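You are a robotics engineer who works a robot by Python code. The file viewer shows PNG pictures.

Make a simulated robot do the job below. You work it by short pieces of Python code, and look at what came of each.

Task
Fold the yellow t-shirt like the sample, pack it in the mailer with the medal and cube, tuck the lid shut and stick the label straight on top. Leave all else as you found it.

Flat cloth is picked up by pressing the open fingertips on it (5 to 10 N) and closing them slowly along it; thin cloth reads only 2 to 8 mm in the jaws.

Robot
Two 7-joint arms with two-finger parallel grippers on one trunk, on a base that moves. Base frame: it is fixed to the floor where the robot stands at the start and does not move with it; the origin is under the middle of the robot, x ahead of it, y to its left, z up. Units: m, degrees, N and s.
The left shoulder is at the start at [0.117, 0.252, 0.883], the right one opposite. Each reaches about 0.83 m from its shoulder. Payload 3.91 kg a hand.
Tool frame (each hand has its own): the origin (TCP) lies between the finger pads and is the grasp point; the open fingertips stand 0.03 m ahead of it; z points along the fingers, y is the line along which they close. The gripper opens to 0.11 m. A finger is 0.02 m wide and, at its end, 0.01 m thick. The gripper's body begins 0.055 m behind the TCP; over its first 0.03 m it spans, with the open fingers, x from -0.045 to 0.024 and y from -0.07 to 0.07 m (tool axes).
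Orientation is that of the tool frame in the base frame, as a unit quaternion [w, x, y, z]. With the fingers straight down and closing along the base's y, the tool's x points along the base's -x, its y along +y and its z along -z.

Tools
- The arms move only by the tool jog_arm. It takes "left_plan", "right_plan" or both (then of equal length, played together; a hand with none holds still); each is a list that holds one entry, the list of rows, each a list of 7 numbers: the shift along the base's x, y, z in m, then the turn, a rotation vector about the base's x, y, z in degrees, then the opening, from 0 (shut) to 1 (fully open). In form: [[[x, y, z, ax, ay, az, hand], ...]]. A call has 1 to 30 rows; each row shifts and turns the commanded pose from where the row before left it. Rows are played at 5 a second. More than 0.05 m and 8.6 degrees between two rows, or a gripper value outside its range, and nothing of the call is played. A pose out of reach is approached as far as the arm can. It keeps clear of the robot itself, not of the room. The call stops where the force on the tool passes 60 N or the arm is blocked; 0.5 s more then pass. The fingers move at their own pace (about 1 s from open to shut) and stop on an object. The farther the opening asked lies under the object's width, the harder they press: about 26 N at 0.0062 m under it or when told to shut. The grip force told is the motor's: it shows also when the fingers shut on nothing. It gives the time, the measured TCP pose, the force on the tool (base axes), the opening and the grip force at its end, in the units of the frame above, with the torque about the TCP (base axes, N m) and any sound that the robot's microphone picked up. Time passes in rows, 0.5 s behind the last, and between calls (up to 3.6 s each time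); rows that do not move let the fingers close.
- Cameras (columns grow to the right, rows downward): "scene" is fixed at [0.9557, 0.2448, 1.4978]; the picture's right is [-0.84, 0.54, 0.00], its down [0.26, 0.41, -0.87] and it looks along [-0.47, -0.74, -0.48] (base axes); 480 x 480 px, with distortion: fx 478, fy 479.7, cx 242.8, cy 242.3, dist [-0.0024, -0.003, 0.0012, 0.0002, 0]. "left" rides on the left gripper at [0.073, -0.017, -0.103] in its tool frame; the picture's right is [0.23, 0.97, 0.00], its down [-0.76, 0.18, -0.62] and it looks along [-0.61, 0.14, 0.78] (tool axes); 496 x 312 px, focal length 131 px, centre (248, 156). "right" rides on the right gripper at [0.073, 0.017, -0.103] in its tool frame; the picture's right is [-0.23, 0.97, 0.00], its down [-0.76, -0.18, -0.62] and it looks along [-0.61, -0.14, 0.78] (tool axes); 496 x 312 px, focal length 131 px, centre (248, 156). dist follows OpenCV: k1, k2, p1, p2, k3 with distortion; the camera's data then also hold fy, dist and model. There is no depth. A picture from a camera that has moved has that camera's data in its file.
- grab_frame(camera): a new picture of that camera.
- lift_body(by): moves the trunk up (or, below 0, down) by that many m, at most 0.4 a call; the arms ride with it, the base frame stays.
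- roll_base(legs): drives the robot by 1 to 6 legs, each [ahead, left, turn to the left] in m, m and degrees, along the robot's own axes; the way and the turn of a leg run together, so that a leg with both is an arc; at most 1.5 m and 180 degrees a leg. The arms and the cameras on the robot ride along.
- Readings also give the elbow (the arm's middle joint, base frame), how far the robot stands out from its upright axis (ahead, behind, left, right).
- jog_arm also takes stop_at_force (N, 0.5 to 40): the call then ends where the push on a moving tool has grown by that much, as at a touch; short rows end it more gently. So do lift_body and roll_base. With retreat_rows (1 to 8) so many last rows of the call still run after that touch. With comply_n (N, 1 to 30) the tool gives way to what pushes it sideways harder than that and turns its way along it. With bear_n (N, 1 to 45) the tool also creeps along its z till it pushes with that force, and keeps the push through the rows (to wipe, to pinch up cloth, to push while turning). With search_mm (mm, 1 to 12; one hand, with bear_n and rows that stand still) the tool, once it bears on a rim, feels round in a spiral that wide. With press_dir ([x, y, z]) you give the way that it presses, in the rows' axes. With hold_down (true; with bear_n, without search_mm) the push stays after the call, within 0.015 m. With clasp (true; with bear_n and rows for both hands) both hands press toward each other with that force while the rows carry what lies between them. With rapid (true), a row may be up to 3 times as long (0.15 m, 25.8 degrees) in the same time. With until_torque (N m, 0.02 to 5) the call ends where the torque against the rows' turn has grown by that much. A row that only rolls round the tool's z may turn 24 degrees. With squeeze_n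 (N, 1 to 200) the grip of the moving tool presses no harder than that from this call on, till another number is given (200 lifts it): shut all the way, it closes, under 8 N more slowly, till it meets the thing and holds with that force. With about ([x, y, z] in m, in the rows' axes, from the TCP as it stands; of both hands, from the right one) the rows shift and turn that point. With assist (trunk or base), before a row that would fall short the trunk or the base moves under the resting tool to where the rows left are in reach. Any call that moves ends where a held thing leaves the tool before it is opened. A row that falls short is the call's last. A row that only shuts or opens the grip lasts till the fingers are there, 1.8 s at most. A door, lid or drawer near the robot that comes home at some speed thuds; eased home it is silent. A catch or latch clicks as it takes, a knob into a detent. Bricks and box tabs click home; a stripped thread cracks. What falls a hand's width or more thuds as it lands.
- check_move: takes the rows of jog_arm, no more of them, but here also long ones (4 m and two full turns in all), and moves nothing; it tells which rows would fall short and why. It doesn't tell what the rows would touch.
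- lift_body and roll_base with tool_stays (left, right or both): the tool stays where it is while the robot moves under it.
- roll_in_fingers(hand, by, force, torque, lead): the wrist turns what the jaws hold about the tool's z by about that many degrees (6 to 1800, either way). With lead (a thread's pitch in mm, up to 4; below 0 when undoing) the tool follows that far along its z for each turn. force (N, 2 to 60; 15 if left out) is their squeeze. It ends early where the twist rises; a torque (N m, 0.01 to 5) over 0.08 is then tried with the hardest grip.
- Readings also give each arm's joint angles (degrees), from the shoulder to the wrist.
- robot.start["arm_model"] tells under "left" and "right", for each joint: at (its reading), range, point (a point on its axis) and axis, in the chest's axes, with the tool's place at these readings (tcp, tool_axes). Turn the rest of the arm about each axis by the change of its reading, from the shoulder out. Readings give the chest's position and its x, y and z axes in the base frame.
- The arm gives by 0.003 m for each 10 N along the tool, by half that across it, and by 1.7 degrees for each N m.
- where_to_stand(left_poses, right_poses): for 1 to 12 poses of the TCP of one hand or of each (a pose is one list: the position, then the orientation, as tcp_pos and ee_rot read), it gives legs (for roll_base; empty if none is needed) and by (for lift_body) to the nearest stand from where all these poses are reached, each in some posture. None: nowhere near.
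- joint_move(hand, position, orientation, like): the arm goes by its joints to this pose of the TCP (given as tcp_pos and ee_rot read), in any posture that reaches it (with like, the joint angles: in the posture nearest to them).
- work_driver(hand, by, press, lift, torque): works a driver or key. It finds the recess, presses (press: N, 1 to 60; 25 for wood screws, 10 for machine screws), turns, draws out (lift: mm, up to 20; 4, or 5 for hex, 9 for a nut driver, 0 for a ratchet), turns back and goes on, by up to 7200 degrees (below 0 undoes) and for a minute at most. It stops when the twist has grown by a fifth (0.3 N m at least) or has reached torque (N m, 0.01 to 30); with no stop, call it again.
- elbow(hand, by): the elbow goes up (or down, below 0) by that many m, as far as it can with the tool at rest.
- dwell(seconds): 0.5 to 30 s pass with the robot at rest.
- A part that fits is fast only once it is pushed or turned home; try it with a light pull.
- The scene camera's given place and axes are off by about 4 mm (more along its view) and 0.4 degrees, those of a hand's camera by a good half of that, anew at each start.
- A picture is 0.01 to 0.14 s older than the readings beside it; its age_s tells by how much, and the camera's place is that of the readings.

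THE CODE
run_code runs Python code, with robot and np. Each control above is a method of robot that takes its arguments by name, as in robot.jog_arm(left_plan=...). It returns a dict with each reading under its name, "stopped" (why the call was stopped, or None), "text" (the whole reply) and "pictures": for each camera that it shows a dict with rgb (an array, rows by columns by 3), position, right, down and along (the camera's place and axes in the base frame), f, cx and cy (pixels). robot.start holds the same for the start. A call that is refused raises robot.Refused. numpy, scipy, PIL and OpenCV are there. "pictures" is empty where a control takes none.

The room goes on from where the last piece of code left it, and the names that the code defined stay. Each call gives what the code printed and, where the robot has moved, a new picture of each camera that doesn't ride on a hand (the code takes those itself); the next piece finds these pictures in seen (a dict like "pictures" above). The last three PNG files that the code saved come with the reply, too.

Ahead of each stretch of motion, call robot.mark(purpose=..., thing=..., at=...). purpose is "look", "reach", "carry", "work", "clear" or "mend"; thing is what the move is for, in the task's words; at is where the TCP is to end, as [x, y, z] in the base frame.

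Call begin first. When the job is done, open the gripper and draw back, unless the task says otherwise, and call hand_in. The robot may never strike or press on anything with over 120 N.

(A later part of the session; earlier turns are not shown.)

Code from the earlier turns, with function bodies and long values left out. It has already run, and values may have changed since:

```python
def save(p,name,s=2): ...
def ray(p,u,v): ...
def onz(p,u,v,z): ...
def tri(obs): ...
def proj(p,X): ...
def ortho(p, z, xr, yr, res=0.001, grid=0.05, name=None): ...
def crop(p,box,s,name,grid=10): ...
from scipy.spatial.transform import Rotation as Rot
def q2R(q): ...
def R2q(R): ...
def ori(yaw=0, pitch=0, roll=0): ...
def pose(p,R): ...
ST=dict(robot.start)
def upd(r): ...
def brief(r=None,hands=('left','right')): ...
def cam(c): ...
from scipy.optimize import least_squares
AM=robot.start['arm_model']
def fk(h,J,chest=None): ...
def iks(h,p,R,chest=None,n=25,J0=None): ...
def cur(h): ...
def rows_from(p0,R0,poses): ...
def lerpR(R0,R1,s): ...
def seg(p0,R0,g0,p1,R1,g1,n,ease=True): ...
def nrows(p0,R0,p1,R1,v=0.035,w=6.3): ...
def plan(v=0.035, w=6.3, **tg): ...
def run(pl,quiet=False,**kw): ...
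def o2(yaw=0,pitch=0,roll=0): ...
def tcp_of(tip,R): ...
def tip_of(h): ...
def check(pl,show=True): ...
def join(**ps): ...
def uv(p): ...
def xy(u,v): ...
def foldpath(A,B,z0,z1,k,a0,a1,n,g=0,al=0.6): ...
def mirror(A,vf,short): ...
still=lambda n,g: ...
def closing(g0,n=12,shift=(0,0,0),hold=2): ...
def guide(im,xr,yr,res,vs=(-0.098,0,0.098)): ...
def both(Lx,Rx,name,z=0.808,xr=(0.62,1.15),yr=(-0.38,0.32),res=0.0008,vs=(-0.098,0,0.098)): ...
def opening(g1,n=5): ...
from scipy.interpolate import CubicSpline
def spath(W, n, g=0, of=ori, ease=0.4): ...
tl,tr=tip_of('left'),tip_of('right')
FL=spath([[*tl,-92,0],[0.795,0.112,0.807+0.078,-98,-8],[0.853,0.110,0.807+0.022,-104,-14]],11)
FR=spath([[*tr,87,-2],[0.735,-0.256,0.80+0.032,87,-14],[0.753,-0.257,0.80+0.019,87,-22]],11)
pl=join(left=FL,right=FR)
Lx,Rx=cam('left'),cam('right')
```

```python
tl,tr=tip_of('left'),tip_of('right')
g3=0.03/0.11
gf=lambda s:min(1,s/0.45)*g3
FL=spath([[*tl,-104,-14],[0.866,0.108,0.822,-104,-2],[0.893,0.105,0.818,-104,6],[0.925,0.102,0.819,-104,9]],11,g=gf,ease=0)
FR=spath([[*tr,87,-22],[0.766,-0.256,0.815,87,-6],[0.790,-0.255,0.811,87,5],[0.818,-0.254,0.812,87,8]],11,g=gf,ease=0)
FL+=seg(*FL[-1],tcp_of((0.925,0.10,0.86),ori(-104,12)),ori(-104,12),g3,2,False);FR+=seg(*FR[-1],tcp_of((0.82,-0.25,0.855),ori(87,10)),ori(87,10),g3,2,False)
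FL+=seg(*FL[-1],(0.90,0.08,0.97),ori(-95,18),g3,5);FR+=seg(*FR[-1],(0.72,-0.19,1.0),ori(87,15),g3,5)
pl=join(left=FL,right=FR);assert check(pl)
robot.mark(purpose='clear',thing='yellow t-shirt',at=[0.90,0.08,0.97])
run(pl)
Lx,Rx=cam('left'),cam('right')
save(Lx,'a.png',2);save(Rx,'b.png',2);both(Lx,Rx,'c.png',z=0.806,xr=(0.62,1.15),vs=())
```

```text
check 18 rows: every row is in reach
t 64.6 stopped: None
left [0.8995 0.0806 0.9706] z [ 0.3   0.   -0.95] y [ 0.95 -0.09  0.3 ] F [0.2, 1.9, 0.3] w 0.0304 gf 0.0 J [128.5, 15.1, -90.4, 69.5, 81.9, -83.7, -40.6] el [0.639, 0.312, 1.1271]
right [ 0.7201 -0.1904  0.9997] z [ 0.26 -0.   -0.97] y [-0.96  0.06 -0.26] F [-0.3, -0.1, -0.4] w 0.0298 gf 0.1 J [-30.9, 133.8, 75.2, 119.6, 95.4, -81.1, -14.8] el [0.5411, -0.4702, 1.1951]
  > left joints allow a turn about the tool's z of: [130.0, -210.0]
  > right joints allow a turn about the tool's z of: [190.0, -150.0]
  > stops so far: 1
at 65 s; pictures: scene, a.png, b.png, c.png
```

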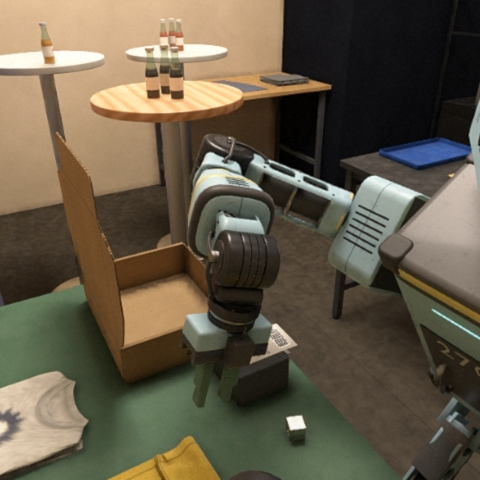

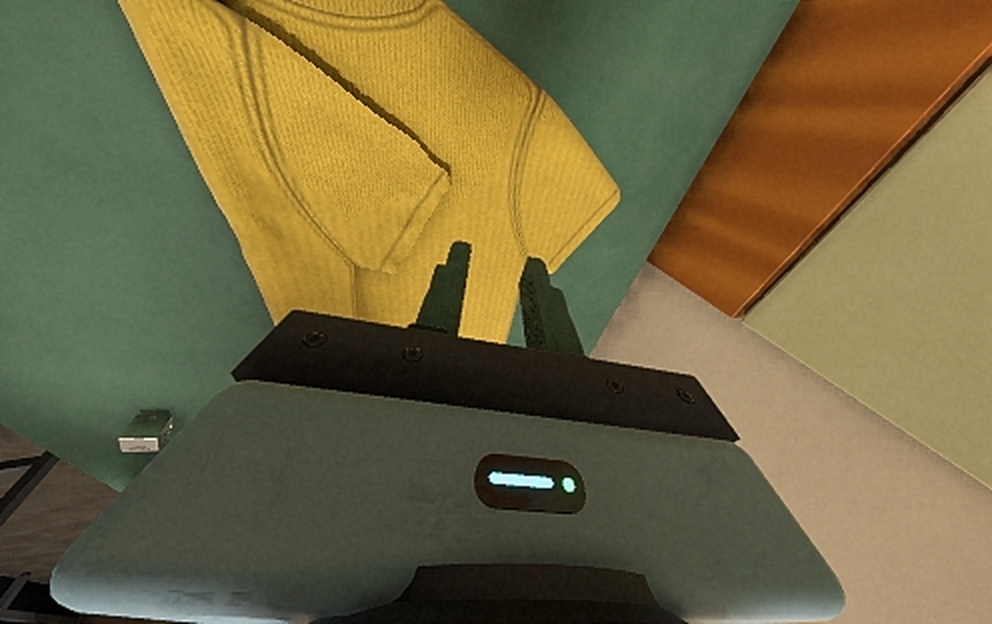

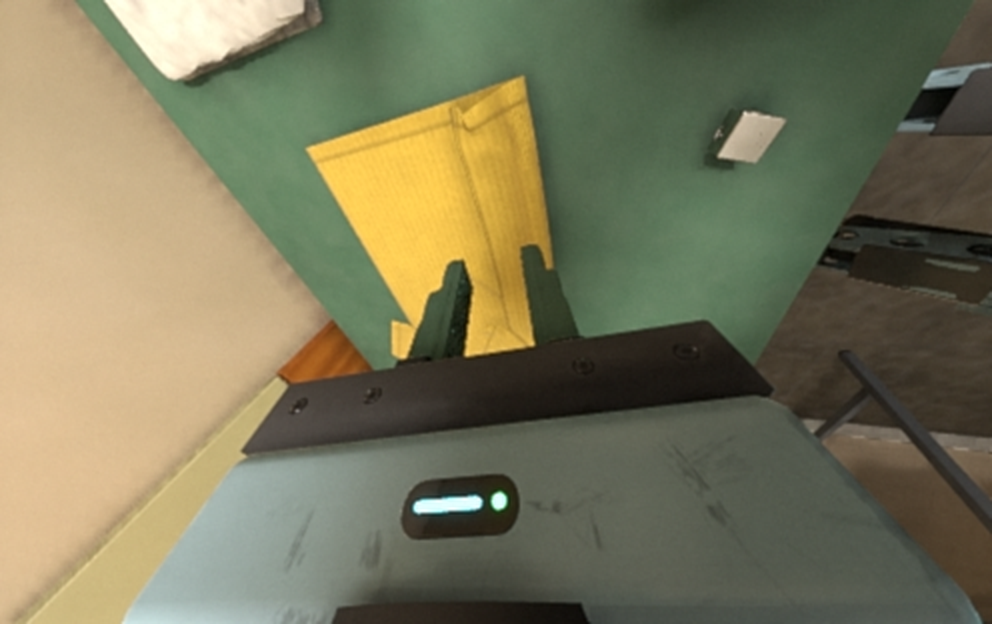

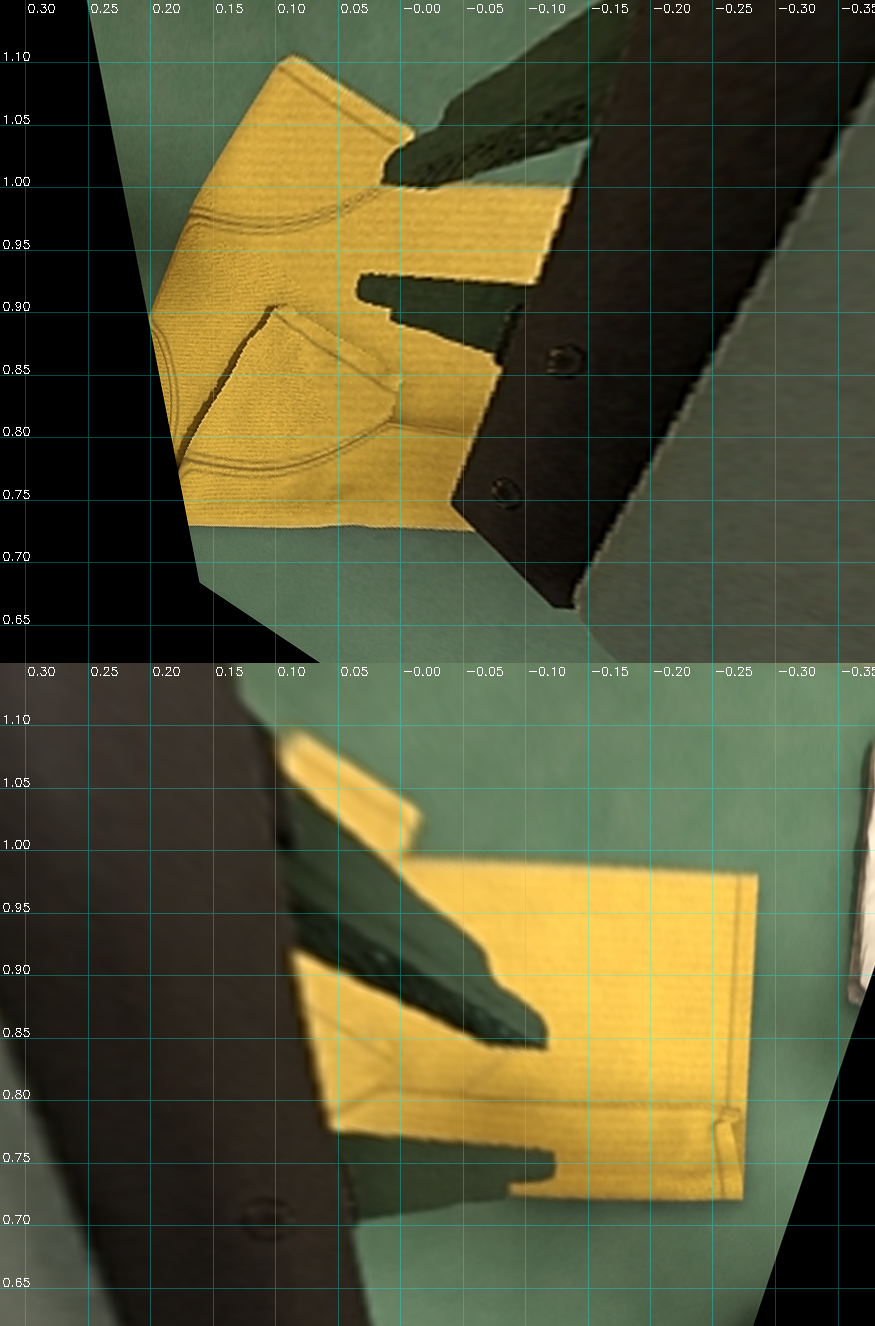

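```python
def dist_lid(p):
    # distance of a point to the upright lid (with wings and flap)
    d=[]
    for y0,y1,z0,z1 in((-0.86,-0.385,0.88,1.13),(-0.785,-0.46,0.8,1.22)):
        y=np.clip(p[1],y0,y1);z=np.clip(p[2],z0,z1);x=0.774+(y+0.46)*0.055
        d.append(np.linalg.norm(p-np.array([x,y,z])))
    return min(d)
def links(h,J,chest=None):
    t,Rt,pts=fk(h,J,chest)
    P_=[(pts[1]+(pts[3]-pts[1])*s,0.05) for s in np.linspace(0,1,7)]+[(pts[3]+(pts[5]-pts[3])*s,0.05) for s in np.linspace(0,1,7)]
    P_+=[(pts[5]+(t-pts[5])*s,0.045) for s in (0.3,0.55)]+[(t+Rt@np.array(a),0.02) for a in((0,0.06,-0.06),(0,-0.06,-0.06),(0.073,0,-0.103),(0,0,0.02))]
    return t,Rt,P_
def jpath(h,J0,J1,chest=None):
    T=[];cl=[];lo=[]
    for s in np.linspace(0,1,21):
        t,Rt,P_=links(h,np.array(J0)+(np.array(J1)-np.array(J0))*s,chest);T.append(t);cl.append(min(dist_lid(p)-r for p,r in P_));lo.append(min(p[2]-r for p,r in P_))
    T=np.array(T);a,b=T[0],T[-1];s=np.clip((T-a)@(b-a)/max(1e-9,(b-a)@(b-a)),0,1)
    return np.linalg.norm(T-(a+s[:,None]*(b-a)),axis=1).max(),min(a[2],b[2])-T[:,2].min(),min(cl),min(lo),T
J0=np.array(ST['right_joint angles'])
def ik1(h,p,R,J0,chest=None,wt=0.02):
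    lo,hi=np.array(AM[h]['range']).T
    def f(J):
        t,Rt,_=fk(h,J,chest);return np.r_[(t-p)*100,Rot.from_matrix(Rt@R.as_matrix().T).as_rotvec()*30,(J-J0)*wt*0.1]
    s=least_squares(f,np.clip(J0,lo+1,hi-1),bounds=(lo+0.5,hi-0.5),max_nfev=80);return s.x,np.linalg.norm(s.fun[:6])
for p in [(0.72,-0.19,1.0),(0.66,-0.25,1.02),(0.62,-0.33,1.02),(0.58,-0.38,1.03),(0.55,-0.42,1.03)]:
    for j1,j3 in((149,-105),(120,-90),(100,-75)):
        J1,e=ik1('right',np.array(p),ori(87,15),np.array([j1,55,j3,120,95,-81,-15]))
        dv,sk,cl,lo,T=jpath('right',J0,J1)
        print(p,J1.round(0),round(e,2),'dev %.3f sink %.3f lid %.3f low %.3f'%(dv,sk,cl,lo),T[10])
```

```text
(0.72, -0.19, 1.0) [ 149.   46. -104.  120.   95.  -81.  -15.] 0.0 dev 0.264 sink 0.040 lid 0.017 low 0.922 [ 0.6789 -0.4273  0.9777]
(0.72, -0.19, 1.0) [134.  47. -87. 120.  90. -92. -14.] 0.0 dev 0.273 sink 0.043 lid 0.016 low 0.919 [ 0.6708 -0.4456  0.9828]
(0.72, -0.19, 1.0) [ 123.   46.  -73.  120.   85. -101.  -15.] 0.0 dev 0.279 sink 0.047 lid 0.015 low 0.914 [ 0.6654 -0.4563  0.9845]
(0.66, -0.25, 1.02) [ 154.   61. -103.  131.   99.  -87.  -18.] 0.0 dev 0.191 sink 0.009 lid 0.026 low 0.952 [ 0.6473 -0.4291  1.0098]
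(0.66, -0.25, 1.02) [136.  61. -82. 131.  95. -96. -16.] 0.0 dev 0.192 sink 0.009 lid 0.026 low 0.952 [ 0.6432 -0.4368  1.0162]
(0.66, -0.25, 1.02) [ 123.   59.  -67.  131.   93. -103.  -16.] 0.0 dev 0.193 sink 0.009 lid 0.027 low 0.951 [ 0.6409 -0.4399  1.0183]
(0.62, -0.33, 1.02) [ 156.   79. -101.  137.   99.  -94.  -30.] 0.0 dev 0.129 sink 0.000 lid 0.035 low 0.961 [ 0.6176 -0.4564  1.0401]
(0.62, -0.33, 1.02) [135.  79. -78. 137.  98. -98. -29.] 0.0 dev 0.120 sink 0.000 lid 0.039 low 0.961 [ 0.6236 -0.4473  1.0465]
(0.62, -0.33, 1.02) [ 118.   78.  -60.  137.   97. -101.  -28.] 0.0 dev 0.113 sink 0.000 lid 0.038 low 0.961 [ 0.6286 -0.4385  1.0487]
(0.58, -0.38, 1.03) [ 158.   92.  -96.  139.  102. -101.  -39.] 0.0 dev 0.102 sink 0.000 lid 0.047 low 0.961 [ 0.5945 -0.4709  1.0727]
(0.58, -0.38, 1.03) [ 136.   92.  -74.  139.  102. -100.  -39.] 0.0 dev 0.094 sink 0.000 lid 0.047 low 0.961 [ 0.6088 -0.4517  1.0747]
(0.58, -0.38, 1.03) [ 118.   92.  -57.  139.  102. -100.  -39.] 0.0 dev 0.089 sink 0.000 lid 0.050 low 0.961 [ 0.62   -0.4345  1.074 ]
(0.55, -0.42, 1.03) [ 158.  101.  -91.  139.  102. -106.  -48.] 0.0 dev 0.112 sink 0.000 lid 0.055 low 0.961 [ 0.5796 -0.4828  1.0984]
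(0.55, -0.42, 1.03) [ 136.  102.  -72.  139.  103. -102.  -49.] 0.0 dev 0.104 sink 0.000 lid 0.054 low 0.961 [ 0.6003 -0.4588  1.0953]
(0.55, -0.42, 1.03) [120. 104. -58. 139. 105. -98. -50.] 0.0 dev 0.097 sink 0.000 lid 0.056 low 0.961 [ 0.6154 -0.4382  1.0906]
at 65 s; pictures: none, as the robot has not moved
```

```python
best=[]
for x in (0.57,0.59,0.61):
  for y in (-0.27,-0.30,-0.33):
    for pt in (0,8):
        J1,e=ik1('right',np.array((x,y,1.03)),ori(87,pt),np.array([128,65,-75,135,95,-95,-20]))
        dv,sk,cl,lo,T=jpath('right',J0,J1)
        print((x,y,pt),J1.round(0),round(e,2),'dev %.3f sink %.3f lid %.3f low %.3f'%(dv,sk,cl,lo))
```

```text
(0.57, -0.27, 0) [ 134.   67.  -73.  137.  115. -105.  -12.] 0.0 dev 0.155 sink 0.000 lid 0.043 low 0.961
(0.57, -0.27, 8) [ 135.   69.  -71.  142.  110. -103.  -11.] 0.0 dev 0.152 sink 0.000 lid 0.047 low 0.961
(0.57, -0.3, 0) [ 133.   73.  -72.  137.  115. -107.  -19.] 0.0 dev 0.133 sink 0.000 lid 0.044 low 0.961
(0.57, -0.3, 8) [ 134.   75.  -71.  141.  110. -104.  -18.] 0.0 dev 0.131 sink 0.000 lid 0.049 low 0.961
(0.57, -0.33, 0) [ 132.   78.  -72.  135.  113. -108.  -25.] 0.0 dev 0.114 sink 0.000 lid 0.045 low 0.961
(0.57, -0.33, 8) [ 133.   81.  -70.  140.  109. -105.  -26.] 0.0 dev 0.112 sink 0.000 lid 0.049 low 0.961
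(0.59, -0.27, 0) [ 133.   65.  -74.  134.  113. -106.  -14.] 0.0 dev 0.158 sink 0.000 lid 0.038 low 0.961
(0.59, -0.27, 8) [ 134.   68.  -72.  139.  108. -103.  -13.] 0.0 dev 0.154 sink 0.000 lid 0.042 low 0.961
(0.59, -0.3, 0) [ 132.   71.  -73.  133.  112. -107.  -20.] 0.0 dev 0.135 sink 0.000 lid 0.039 low 0.961
(0.59, -0.3, 8) [ 133.   74.  -72.  138.  107. -104.  -20.] 0.0 dev 0.132 sink 0.000 lid 0.044 low 0.961
(0.59, -0.33, 0) [ 132.   76.  -73.  132.  111. -108.  -27.] 0.0 dev 0.115 sink 0.000 lid 0.039 low 0.961
(0.59, -0.33, 8) [ 132.   79.  -71.  137.  107. -104.  -27.] 0.0 dev 0.113 sink 0.000 lid 0.044 low 0.961
(0.61, -0.27, 0) [ 132.   64.  -74.  130.  111. -106.  -17.] 0.0 dev 0.163 sink 0.000 lid 0.033 low 0.961
(0.61, -0.27, 8) [ 133.   66.  -73.  135.  106. -103.  -16.] 0.0 dev 0.160 sink 0.000 lid 0.037 low 0.961
(0.61, -0.3, 0) [ 132.   69.  -74.  129.  110. -107.  -22.] 0.0 dev 0.140 sink 0.000 lid 0.034 low 0.961
(0.61, -0.3, 8) [ 132.   72.  -73.  134.  105. -104.  -22.] 0.0 dev 0.137 sink 0.000 lid 0.038 low 0.961
(0.61, -0.33, 0) [ 131.   73.  -73.  128.  109. -108.  -28.] 0.0 dev 0.120 sink 0.000 lid 0.034 low 0.961
(0.61, -0.33, 8) [ 131.   77.  -72.  133.  105. -104.  -28.] 0.0 dev 0.117 sink 0.000 lid 0.039 low 0.961
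at 65 s; pictures: none, as the robot has not moved
```

```python
J1,e=ik1('right',np.array((0.59,-0.29,1.03)),ori(87,8),np.array([128,65,-75,135,95,-95,-20]))
robot.mark(purpose='reach',thing='yellow t-shirt',at=[0.59,-0.29,1.03])
r=upd(robot.joint_move(hand='right',position=[0.59,-0.29,1.03],orientation=R2q(ori(87,8)),like=[float(a) for a in J1]));brief(r)
for pit in (15,25):
    print(robot.where_to_stand(left_poses=[pose(tcp_of((1.075,0.085,0.806),ori(-120,pit)),ori(-120,pit))],right_poses=[pose(tcp_of((0.97,-0.265,0.80),ori(87,5)),ori(87,5))])['text'])
```

```text
t 71.1 stopped: None
left [0.8998 0.0806 0.9701] z [ 0.3   0.   -0.95] y [ 0.95 -0.09  0.3 ] F [-0.2, 1.7, 0.7] w 0.0304 gf 0.1 J [128.9, 15.0, -90.9, 69.3, 82.5, -83.4, -40.7] el [0.6391, 0.3119, 1.1279]
right [ 0.5904 -0.2891  1.0306] z [ 0.14 -0.   -0.99] y [-0.99  0.05 -0.14] F [0.0, 0.0, -0.4] w 0.0298 gf 0.2 J [129.6, 70.8, -67.8, 138.1, 107.5, -105.0, -17.1] el [0.449, -0.5561, 1.1141]
  > stops so far: 1
legs: [[0.225, 0.0, 0.0], [0.0, 0.0, -15.0]]
by: 0.1
legs: [[0.225, -0.075, 0.0]]
by: 0.1
at 71 s; pictures: scene
```

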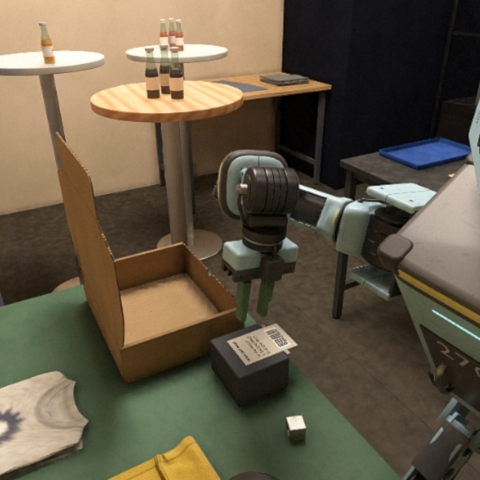

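```python
GP=0.04/0.11
pl=plan(right=[((0.74,-0.16,0.99),ori(95,5),GP)],left=[((0.90,0.16,0.96),ori(-105,5),GP)]);assert check(pl)
robot.mark(purpose='reach',thing='yellow t-shirt',at=[0.965,-0.262,0.83])
run(pl)
def chest_at(bx,by,hd):
    x,y,h=ST['robot x, y, heading'];Rz=Rot.from_euler('z',hd-h,degrees=True).as_matrix()
    return Rz@(np.array(ST['chest position'])-[x,y,0])+[bx,by,0],Rz@np.array(ST['chest axes']).T
def clear(h='right',J=None,chest=None):
    t,Rt,P_=links(h,ST[h+'_joint angles'] if J is None else J,chest);return round(min(dist_lid(p)-r for p,r in P_),3),t
print(clear(),clear(chest=chest_at(0.365,0.0,-10)),clear(chest=chest_at(0.365,0.02,-10)),clear('left',chest=chest_at(0.365,0.02,-10)))
ch=chest_at(0.365,0.02,-10)
for h,p,R in(('right',(0.965,-0.262,0.83),ori(87,0)),('left',(1.078,0.085,0.836),ori(-120,0))):
    J,e=ik1(h,np.array(p),R,np.array(ST[h+'_joint angles']),ch);print(h,J.round(0),e,clear(h,J,ch),fk(h,J,ch)[2][3])
```

```text
check 6 rows: every row is in reach
t 72.8 stopped: None
right [ 0.7405 -0.1612  0.9892] z [ 0.08  0.   -1.  ] y [-0.99 -0.08 -0.08] F [0.0, -0.3, -0.5] w 0.0397 gf 0.0 J [123.6, 38.0, -76.9, 106.8, 92.0, -101.7, -25.6] el [0.5958, -0.4321, 1.1041]
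left [0.9001 0.1596 0.9599] z [ 0.09 -0.   -1.  ] y [ 0.96 -0.26  0.09] F [-0.3, 1.4, 0.9] w 0.0403 gf 0.1 J [126.8, 19.8, -88.6, 61.1, 90.0, -91.7, -64.0] el [0.634, 0.339, 1.1171]
  > left joints allow a turn about the tool's z of: [100.0, -230.0]
  > right joints allow a turn about the tool's z of: [200.0, -140.0]
  > stops so far: 1
(np.float64(0.096), array([ 0.7407, -0.1614,  0.9892])) (np.float64(0.004), array([ 0.8308, -0.25  ,  0.9892])) (np.float64(0.013), array([ 0.8308, -0.23  ,  0.9892])) (np.float64(0.461), array([1.0457, 0.0564, 0.9602]))
right [112.  23. -86.  65.  82. -87. -55.] 0.001176874811865976 (np.float64(-0.017), array([ 0.965, -0.262,  0.83 ])) [ 0.6881 -0.3973  1.0376]
left [116.  14. -91.  42.  89. -85. -82.] 0.000997295622283002 (np.float64(0.507), array([1.078, 0.085, 0.836])) [0.8176 0.2483 1.0546]
at 73 s; pictures: scene
```

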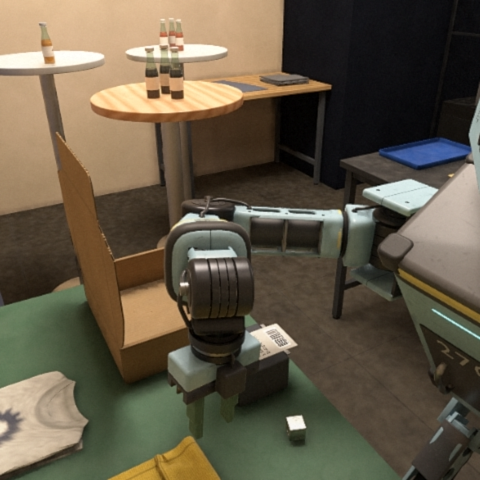

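```python
def ikJ3(h,p,R,J0,j3,chest=None):
    lo,hi=np.array(AM[h]['range']).T
    def f(J):
        t,Rt,_=fk(h,J,chest);return np.r_[(t-p)*100,Rot.from_matrix(Rt@R.as_matrix().T).as_rotvec()*30,(J[2]-j3)*0.3]
    s=least_squares(f,np.clip(J0,lo+1,hi-1),bounds=(lo+0.5,hi-0.5),max_nfev=80);return s.x,round(np.linalg.norm(s.fun),2)
J0=np.array(ST['right_joint angles'])
for j3 in (-90,-105,-120,-135,-145):
    J,e=ikJ3('right',*cur('right'),J0,j3);print('now',J.round(0),e,fk('right',J)[2][3],clear('right',J,ch)[0])
    for p in ((0.965,-0.262,0.83),(0.87,-0.262,0.85)):
        J,e=ikJ3('right',np.array(p),ori(87,0),J0,j3,ch);print('   ',p,J.round(0),e,fk('right',J,ch)[2][3],clear('right',J,ch)[0])
```

```text
now [134.  39. -90. 107.  98. -93. -26.] 0.0 [ 0.5867 -0.4355  1.1462] 0.023
    (0.965, -0.262, 0.83) [114.  23. -90.  65.  86. -85. -55.] 0.0 [ 0.6892 -0.3978  1.0479] -0.017
    (0.87, -0.262, 0.85) [116.  38. -90.  95.  86. -87. -40.] 0.0 [ 0.6406 -0.4678  1.0575] -0.02
now [ 146.   38. -105.  107.  105.  -83.  -28.] 0.0 [ 0.5744 -0.4304  1.1946] 0.042
    (0.965, -0.262, 0.83) [ 122.   22. -105.   65.   97.  -77.  -55.] 0.0 [ 0.6932 -0.3942  1.083 ] -0.015
    (0.87, -0.262, 0.85) [ 126.   37. -105.   95.   93.  -78.  -39.] 0.0 [ 0.6449 -0.4637  1.1026] -0.02
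now [ 157.   34. -120.  107.  113.  -73.  -32.] 0.0 [ 0.5593 -0.4135  1.2438] 0.065
    (0.965, -0.262, 0.83) [ 130.   19. -120.   65.  110.  -70.  -57.] 0.0 [ 0.6975 -0.3816  1.1172] -0.007
    (0.87, -0.262, 0.85) [ 137.   33. -120.   95.  102.  -68.  -41.] 0.0 [ 0.6497 -0.4491  1.1485] -0.015
now [ 168.   27. -135.  107.  123.  -62.  -38.] 0.0 [ 0.5405 -0.3806  1.2936] 0.072
    (0.965, -0.262, 0.83) [ 136.   14. -135.   65.  124.  -62.  -62.] 0.0 [ 0.7018 -0.3594  1.1486] 0.003
    (0.87, -0.262, 0.85) [ 146.   27. -135.   95.  113.  -58.  -45.] 0.0 [ 0.6552 -0.4207  1.1949] -0.004
now [ 169.   23. -140.  105.  128.  -58.  -43.] 1.82 [ 0.5406 -0.362   1.3039] 0.074
    (0.965, -0.262, 0.83) [ 140.   10. -145.   65.  136.  -58.  -66.] 0.0 [ 0.7046 -0.3392  1.1667] 0.017
    (0.87, -0.262, 0.85) [ 152.   21. -145.   95.  123.  -50.  -50.] 0.0 [ 0.6592 -0.3918  1.2244] 0.01
at 73 s; pictures: none, as the robot has not moved
```

```python
JL0=np.array(ST['left_joint angles'])
res=[]
for bx in (0.34,0.37):
  for by in (0.06,0.10,0.14,0.18):
    for hd in (-5,-12,-20):
        ch=chest_at(bx,by,hd)
        JL,eL=ikJ3('left',np.array((1.078,0.085,0.836)),ori(-120,0),np.array([116,14,-91,42,89,-85,-82]),-90,ch)
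        o=[]
        for p,pt in (((0.965,-0.262,0.83),0),((0.87,-0.258,0.85),22)):
            for j3 in (-85,-120):
                J,e=ikJ3('right',np.array(p),ori(87,pt),np.array([112,23,-86,65,82,-87,-55]),j3,ch);o.append((e,float(clear('right',J,ch)[0]),int(J[3])))
        print(bx,by,hd,'L',eL,int(JL[3]),'R',o)
```

```text
0.34 0.06 -5 L 2.98 10 R [(np.float64(0.0), 0.001, 62), (np.float64(0.0), 0.01, 62), (np.float64(0.0), 0.026, 110), (np.float64(0.0), 0.026, 110)]
0.34 0.06 -12 L 0.29 10 R [(np.float64(0.0), 0.026, 47), (np.float64(0.0), 0.032, 47), (np.float64(0.0), 0.032, 103), (np.float64(0.0), 0.032, 103)]
0.34 0.06 -20 L 0.0 47 R [(np.float64(0.25), 0.091, 10), (np.float64(0.25), 0.091, 10), (np.float64(0.0), 0.04, 94), (np.float64(0.0), 0.041, 94)]
0.34 0.1 -5 L 4.16 10 R [(np.float64(0.0), 0.019, 60), (np.float64(0.0), 0.026, 60), (np.float64(0.0), 0.038, 108), (np.float64(0.0), 0.037, 108)]
0.34 0.1 -12 L 1.46 10 R [(np.float64(0.0), 0.045, 44), (np.float64(0.0), 0.05, 44), (np.float64(0.0), 0.042, 101), (np.float64(0.0), 0.042, 101)]
0.34 0.1 -20 L 0.0 38 R [(np.float64(0.66), 0.1, 10), (np.float64(0.66), 0.1, 10), (np.float64(0.0), 0.05, 92), (np.float64(0.0), 0.05, 92)]
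0.34 0.14 -5 L 5.52 10 R [(np.float64(0.0), 0.04, 56), (np.float64(0.0), 0.046, 56), (np.float64(0.0), 0.049, 106), (np.float64(0.0), 0.048, 106)]
0.34 0.14 -12 L 2.8 10 R [(np.float64(0.0), 0.067, 39), (np.float64(0.0), 0.072, 39), (np.float64(0.0), 0.053, 99), (np.float64(0.0), 0.053, 99)]
0.34 0.14 -20 L 0.0 22 R [(np.float64(1.27), 0.11, 10), (np.float64(1.27), 0.11, 10), (np.float64(0.0), 0.054, 89), (np.float64(0.0), 0.054, 89)]
0.34 0.18 -5 L 7.03 10 R [(np.float64(0.0), 0.063, 51), (np.float64(0.0), 0.068, 51), (np.float64(0.0), 0.054, 102), (np.float64(0.0), 0.054, 102)]
0.34 0.18 -12 L 4.31 10 R [(np.float64(0.0), 0.093, 31), (np.float64(0.0), 0.096, 31), (np.float64(0.0), 0.054, 95), (np.float64(0.0), 0.054, 95)]
0.34 0.18 -20 L 1.22 10 R [(np.float64(2.09), 0.12, 10), (np.float64(2.09), 0.12, 10), (np.float64(0.0), 0.054, 86), (np.float64(0.0), 0.054, 86)]
0.37 0.06 -5 L 0.59 10 R [(np.float64(0.0), -0.017, 73), (np.float64(0.0), -0.009, 73), (np.float64(0.0), 0.021, 117), (np.float64(0.0), 0.02, 117)]
0.37 0.06 -12 L 0.0 42 R [(np.float64(0.0), 0.001, 61), (np.float64(0.0), 0.01, 61), (np.float64(0.0), 0.026, 110), (np.float64(0.0), 0.026, 110)]
0.37 0.06 -20 L 0.0 60 R [(np.float64(0.0), 0.033, 43), (np.float64(0.0), 0.039, 43), (np.float64(0.0), 0.033, 101), (np.float64(0.0), 0.034, 101)]
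0.37 0.1 -5 L 1.83 10 R [(np.float64(0.0), 0.0, 71), (np.float64(0.0), 0.008, 71), (np.float64(0.0), 0.033, 115), (np.float64(0.0), 0.032, 115)]
0.37 0.1 -12 L 0.0 31 R [(np.float64(0.0), 0.019, 59), (np.float64(0.0), 0.026, 59), (np.float64(0.0), 0.037, 108), (np.float64(0.0), 0.036, 108)]
0.37 0.1 -20 L 0.0 54 R [(np.float64(0.0), 0.052, 40), (np.float64(0.0), 0.057, 40), (np.float64(0.0), 0.044, 100), (np.float64(0.0), 0.044, 100)]
0.37 0.14 -5 L 3.23 10 R [(np.float64(0.0), 0.02, 68), (np.float64(0.0), 0.027, 68), (np.float64(0.0), 0.045, 112), (np.float64(0.0), 0.044, 112)]
0.37 0.14 -12 L 0.52 10 R [(np.float64(0.0), 0.039, 56), (np.float64(0.0), 0.045, 56), (np.float64(0.0), 0.049, 106), (np.float64(0.0), 0.047, 106)]
0.37 0.14 -20 L 0.0 45 R [(np.float64(0.0), 0.076, 34), (np.float64(0.0), 0.08, 34), (np.float64(0.0), 0.054, 97), (np.float64(0.0), 0.054, 97)]
0.37 0.18 -5 L 4.8 10 R [(np.float64(0.0), 0.042, 63), (np.float64(0.0), 0.048, 63), (np.float64(0.0), 0.054, 109), (np.float64(0.0), 0.054, 109)]
0.37 0.18 -12 L 2.09 10 R [(np.float64(0.0), 0.062, 50), (np.float64(0.0), 0.067, 50), (np.float64(0.0), 0.054, 102), (np.float64(0.0), 0.054, 102)]
0.37 0.18 -20 L 0.0 32 R [(np.float64(0.0), 0.103, 23), (np.float64(0.0), 0.105, 23), (np.float64(0.0), 0.054, 94), (np.float64(0.0), 0.054, 94)]
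at 73 s; pictures: none, as the robot has not moved
```

```python
def leg_to(bx,by,hd):
    x,y,h=ST['robot x, y, heading'];d=Rot.from_euler('z',-h,degrees=True).as_matrix()[:2,:2]@np.array([bx-x,by-y]);th=np.radians(hd-h)
    Vm=np.eye(2) if abs(th)<1e-6 else np.array([[np.sin(th),-(1-np.cos(th))],[1-np.cos(th),np.sin(th)]])/th
    a=np.linalg.solve(Vm,d);return [float(a[0]),float(a[1]),float(hd-h)]
lg=leg_to(0.365,0.14,-19);print(lg,clear(chest=chest_at(0.365,0.14,-19)))
robot.mark(purpose='reach',thing='yellow t-shirt',at=[1.075,0.085,0.836])
r=upd(robot.roll_base(legs=[lg]));brief(r);print(ST['robot x, y, heading'],clear())
Lx,Rx=cam('left'),cam('right')
save(Lx,'a.png',2);save(Rx,'b.png',2);both(Lx,Rx,'c.png',z=0.804,xr=(0.62,1.15),vs=())
```

```text
[0.10387454499714151, 0.15904567869018219, -19.4] (np.float64(0.104), array([ 0.7859, -0.1798,  0.9892]))
t 75.1 stopped: None
left [1.0412 0.0692 0.96  ] z [ 0.08 -0.03 -1.  ] y [ 0.83 -0.56  0.09] F [0.6, 1.9, 0.7] w 0.0403 gf 0.1 J [126.8, 19.9, -88.6, 61.4, 89.9, -91.7, -63.8] el [0.848, 0.3262, 1.1179]
right [ 0.7856 -0.1815  0.9892] z [ 0.08 -0.02 -1.  ] y [-0.97  0.25 -0.08] F [-0.2, -0.1, -0.6] w 0.0397 gf 0.0 J [123.6, 38.1, -76.8, 107.1, 91.9, -101.6, -25.5] el [0.5601, -0.3909, 1.103]
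  > stops so far: 1
[0.3669, 0.1338, -18.7] (np.float64(0.102), array([ 0.7855, -0.1817,  0.9895]))
at 75 s; pictures: scene, a.png, b.png, c.png
```

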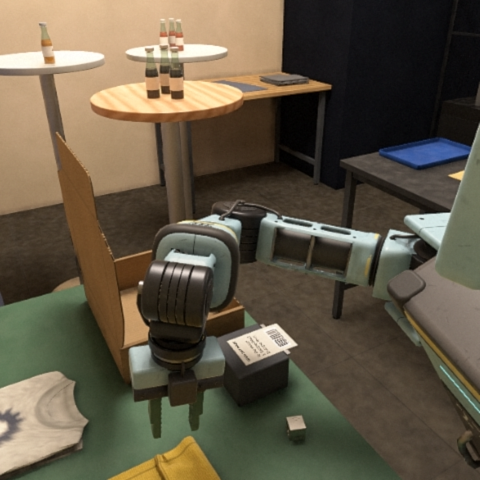

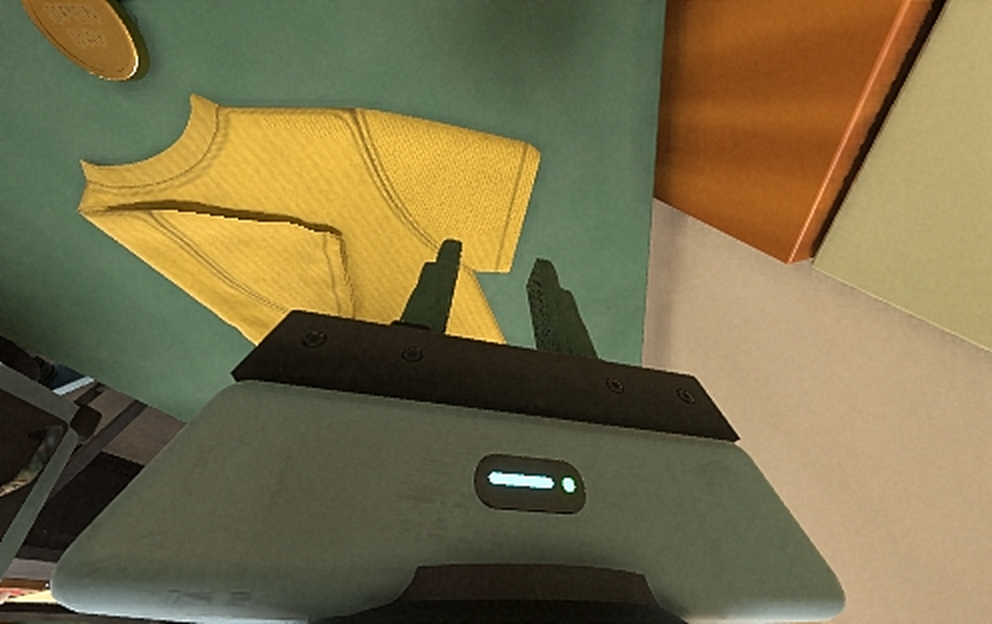

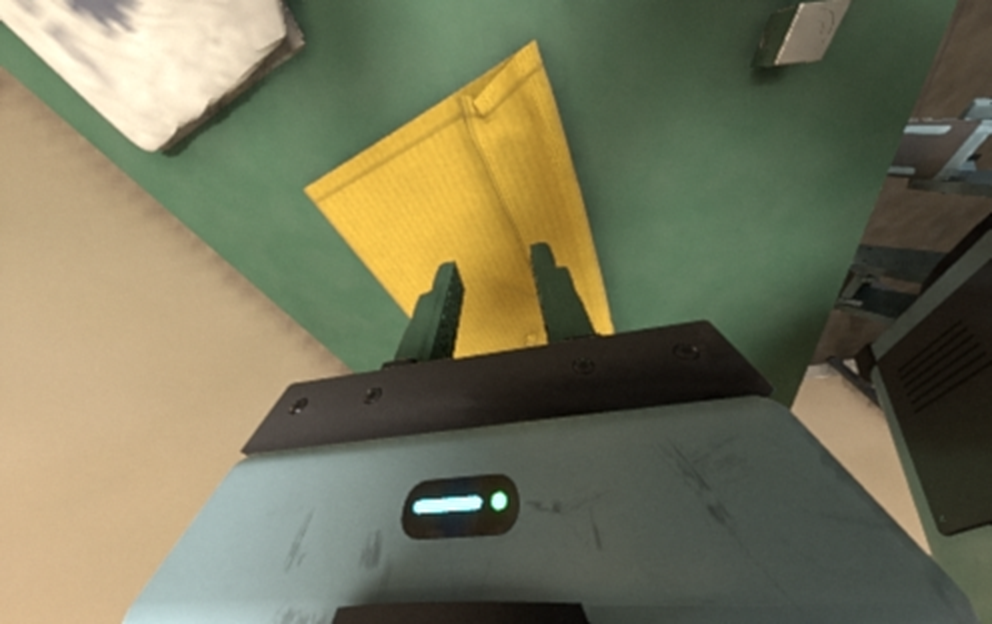

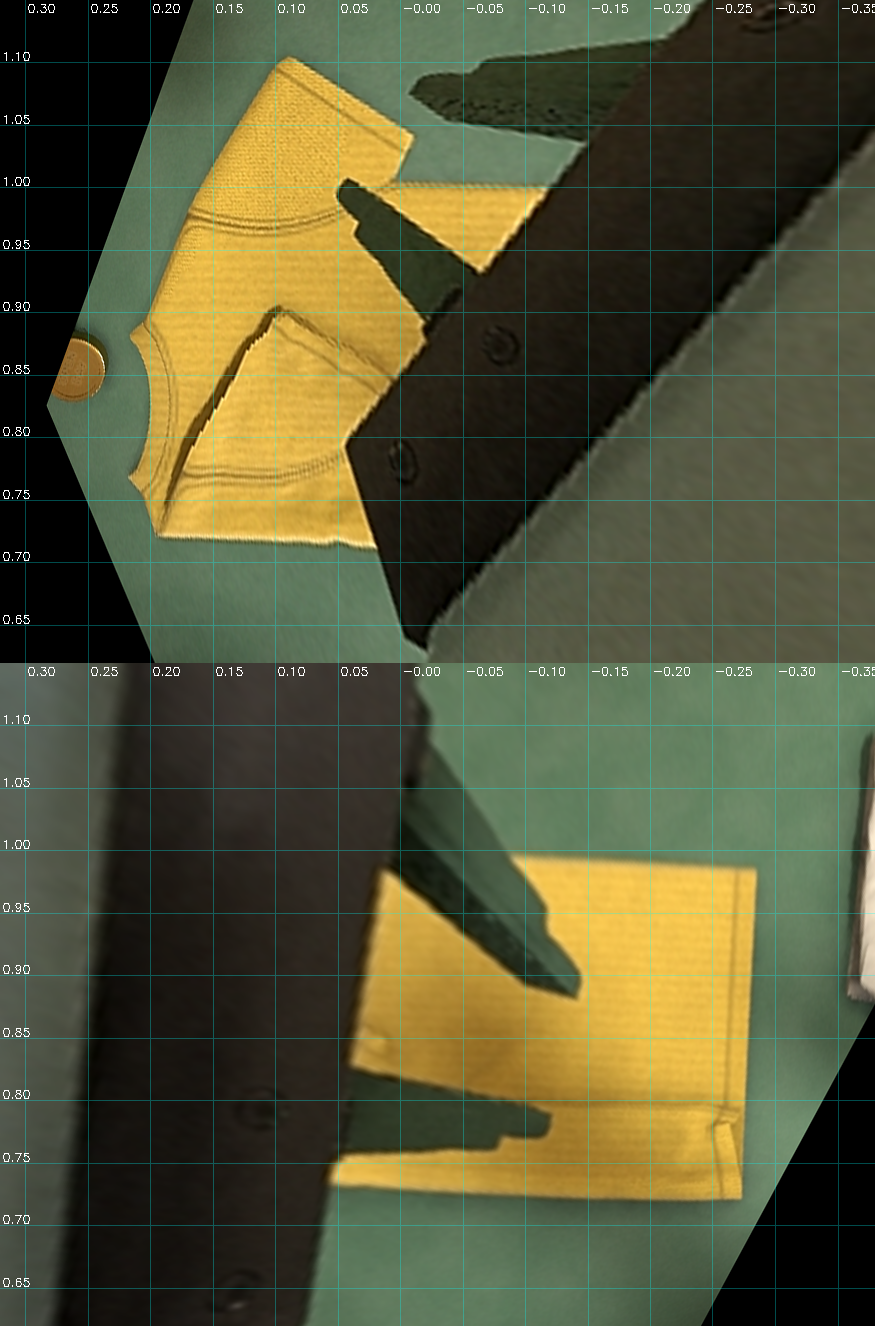

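```python
GP=0.032/0.11
RL=ori(-121,0);RR=ori(88,0)
ax=np.array([0.854,-0.52]);E=np.array([1.087,0.064]);AL=E-0.025*ax
AR=np.array([0.986-0.024,-0.269])
pl=plan(left=[(tcp_of((*AL,0.84),RL),RL,GP)],right=[(tcp_of((*AR,0.835),RR),RR,GP)]);assert check(pl)
robot.mark(purpose='reach',thing='yellow t-shirt',at=[float(AL[0]),float(AL[1]),0.836])
run(pl);print(clear())
Lx,Rx=cam('left'),cam('right')
ortho(Lx,0.805,(0.95,1.15),(-0.05,0.2),0.0003,grid=0.02,name='a.png');ortho(Rx,0.802,(0.87,1.07),(-0.37,-0.12),0.0003,grid=0.02,name='b.png');print(AL,AR)
```

```text
check 7 rows: every row is in reach
t 76.9 stopped: None
left [1.0655 0.0764 0.8699] z [-0.  0. -1.] y [ 0.86 -0.52 -0.  ] F [0.8, 2.2, 0.9] w 0.0335 gf 0.0 J [118.5, 14.0, -89.5, 45.3, 88.2, -88.6, -71.2] el [0.8461, 0.2922, 1.0701]
right [ 0.9616 -0.2695  0.8647] z [ 0.    0.01 -1.  ] y [-1.    0.03 -0.  ] F [-0.3, -0.1, -0.4] w 0.0338 gf 0.0 J [115.9, 12.7, -82.7, 38.4, 82.5, -90.0, -81.4] el [0.653, -0.276, 1.0589]
  > left joints allow a turn about the tool's z of: [100.0, -240.0]
  > right joints allow a turn about the tool's z of: [250.0, -90.0]
  > stops so far: 1
(np.float64(0.063), array([ 0.9613, -0.2694,  0.8644]))
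[1.0656 0.077 ] [ 0.962 -0.269]
at 77 s; pictures: scene, a.png, b.png
```

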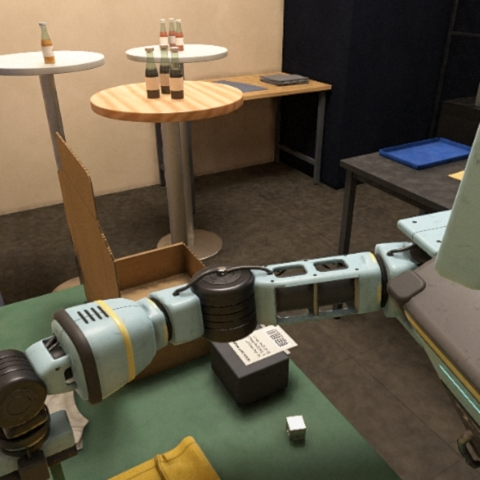

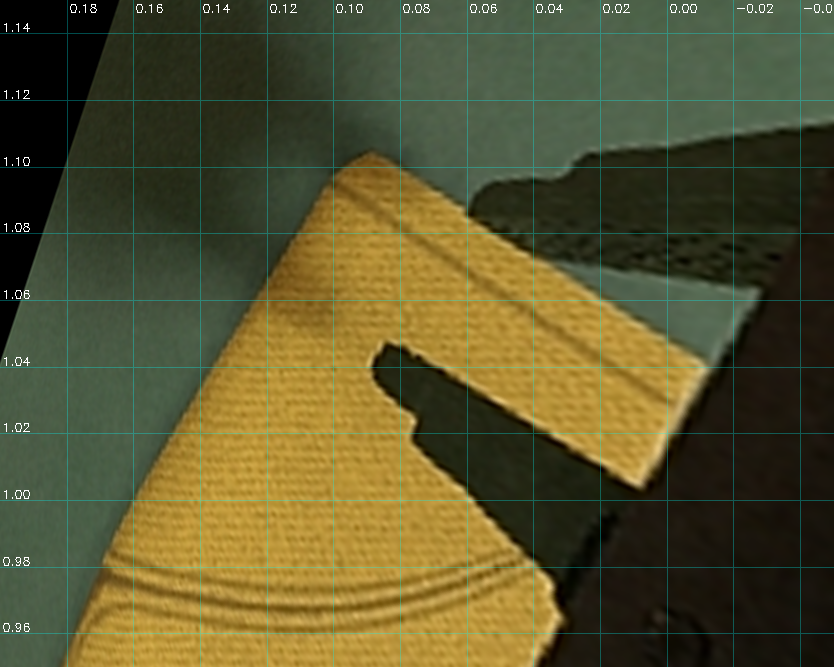

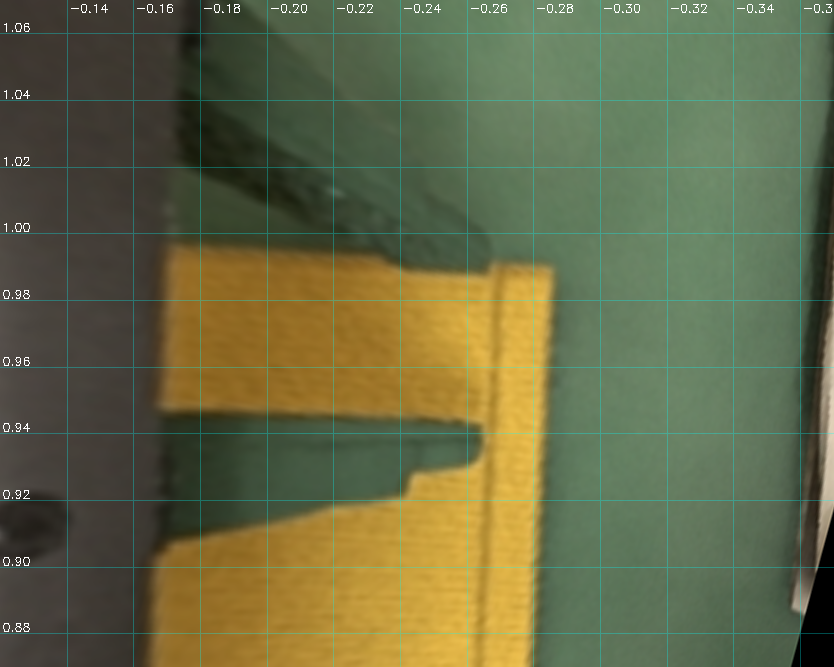

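```python
AR=np.array([0.966,-0.270])
pl=plan(v=0.015,left=[(tcp_of((*AL,0.812),RL),RL,GP)],right=[(tcp_of((*AR,0.808),RR),RR,GP)])
run(pl,quiet=True)
robot.mark(purpose='work',thing='yellow t-shirt',at=[float(AL[0]),float(AL[1]),0.836])
run({'left':still(7,GP),'right':still(7,GP)},bear_n=7,press_dir=[0,0,-1])
print(tip_of('left'),tip_of('right'))
run({'left':closing(GP,10,shift=(*(-0.014*ax),0)),'right':closing(GP,10,shift=(-0.014,0.0005,0))},bear_n=7,press_dir=[0,0,-1])
print(tip_of('left'),tip_of('right'))
Lx,Rx=cam('left'),cam('right')
save(Lx,'a.png',2);save(Rx,'b.png',2)
```

```text
t 79.4 stopped: None
left [1.0653 0.0774 0.837 ] z [ 0. -0. -1.] y [ 0.86 -0.51  0.01] F [0.8, 2.2, 8.1] w 0.0319 gf 0.0 J [115.2, 14.1, -89.2, 44.9, 86.5, -85.3, -71.2] el [0.8451, 0.2922, 1.051]
right [ 0.9654 -0.2691  0.8279] z [ 0.   -0.01 -1.  ] y [-1.    0.03 -0.  ] F [-1.0, 0.0, 6.7] w 0.0307 gf 0.3 J [112.8, 9.8, -82.8, 33.0, 80.5, -86.4, -83.9] el [0.6579, -0.2611, 1.041]
  > left joints allow a turn about the tool's z of: [100.0, -240.0]
  > right joints allow a turn about the tool's z of: [250.0, -80.0]
  > stops so far: 1
[1.0654 0.0773 0.807 ] [ 0.9655 -0.2693  0.7979]
t 82.0 stopped: None
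left [1.0537 0.0838 0.8375] z [ 0.01 -0.01 -1.  ] y [ 0.86 -0.52  0.01] F [1.2, 1.1, 6.7] w 0.0037 gf 25.8 J [115.0, 17.8, -89.0, 52.5, 86.0, -85.5, -67.4] el [0.8479, 0.314, 1.0512]
right [ 0.9526 -0.2684  0.8282] z [ 0. -0. -1.] y [-1.    0.03 -0.  ] F [1.5, 0.6, 6.8] w 0.004 gf 26.2 J [112.1, 14.7, -82.4, 42.7, 80.2, -87.2, -79.2] el [0.6451, -0.286, 1.037]
  > left joints allow a turn about the tool's z of: [100.0, -240.0]
  > right joints allow a turn about the tool's z of: [250.0, -90.0]
  > stops so far: 1
[1.0539 0.0836 0.8075] [ 0.9527 -0.2684  0.7982]
at 82 s; pictures: scene, a.png, b.png
```

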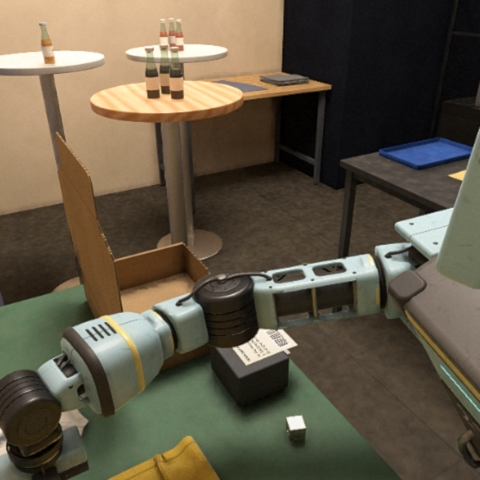

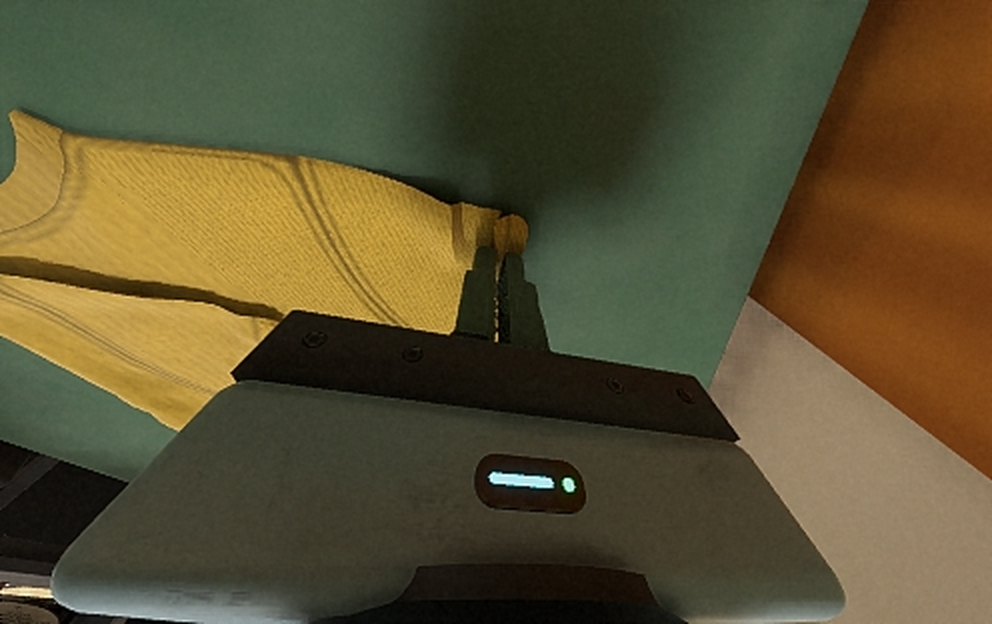

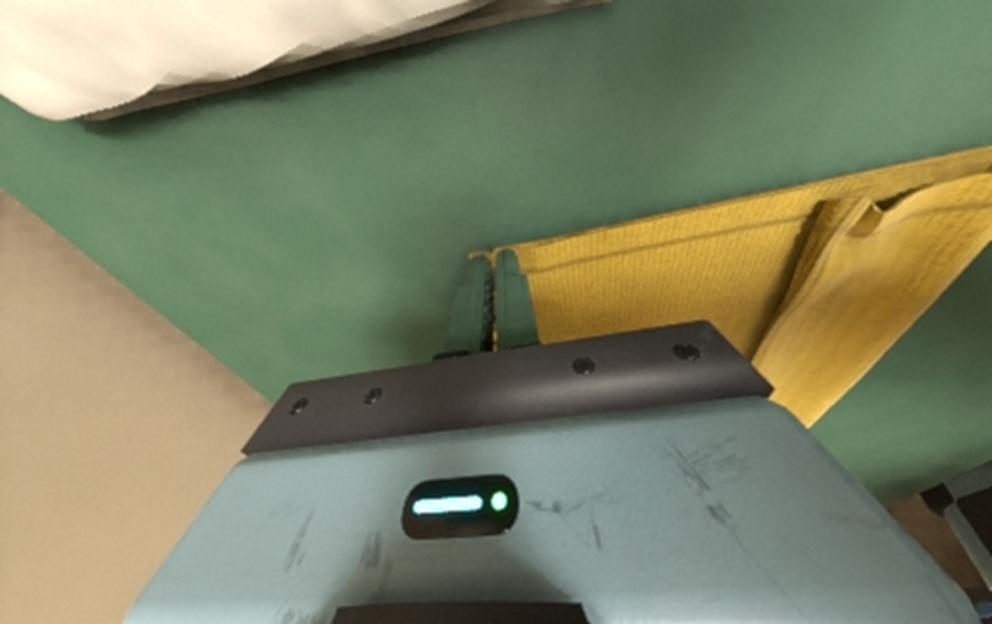

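```python
tl,tr=tip_of('left'),tip_of('right')
FL=spath([[*tl,-121,0],[1.0,0.087,0.807+0.058,-110,2],[0.928,0.090,0.807+0.100,-93,10],[0.868,0.093,0.807+0.078,-78,22],[0.818,0.096,0.807+0.028,-68,30]],20)
FR=spath([[*tr,88,0],[0.940,-0.268,0.798+0.016,88,3],[0.920,-0.267,0.798+0.027,88,11],[0.904,-0.267,0.798+0.024,88,22],[0.892,-0.266,0.798+0.017,88,30]],20)
pl=join(left=FL,right=FR);assert check(pl)
robot.mark(purpose='work',thing='yellow t-shirt',at=[float(a) for a in FL[-1][0]])
run(pl);print(clear())
Lx,Rx=cam('left'),cam('right')
save(Lx,'a.png',2);save(Rx,'b.png',2);both(Lx,Rx,'c.png',z=0.807,xr=(0.62,1.05),vs=())
```

```text
check 20 rows: every row is in reach
t 86.5 stopped: None
left [0.8029 0.0964 0.8569] z [ 0.49 -0.   -0.87] y [0.81 0.38 0.45] F [0.6, 0.5, 0.8] w 0.0037 gf 26.6 J [116.1, 27.5, -97.8, 130.7, 55.1, -101.0, 53.2] el [0.8491, 0.3711, 1.0529]
right [ 0.8765 -0.2656  0.8372] z [ 0.5  -0.01 -0.87] y [-0.87  0.04 -0.5 ] F [-0.2, 0.2, 0.4] w 0.004 gf 26.3 J [103.9, 46.2, -80.8, 100.4, 59.5, -65.1, -48.9] el [0.513, -0.4138, 1.014]
  > left joints allow a turn about the tool's z of: [250.0, -130.0]
  > right joints allow a turn about the tool's z of: [290.0, -130.0]
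  > stops so far: 1
(np.float64(0.045), array([ 0.8767, -0.2654,  0.8367]))
at 87 s; pictures: scene, a.png, b.png, c.png
```

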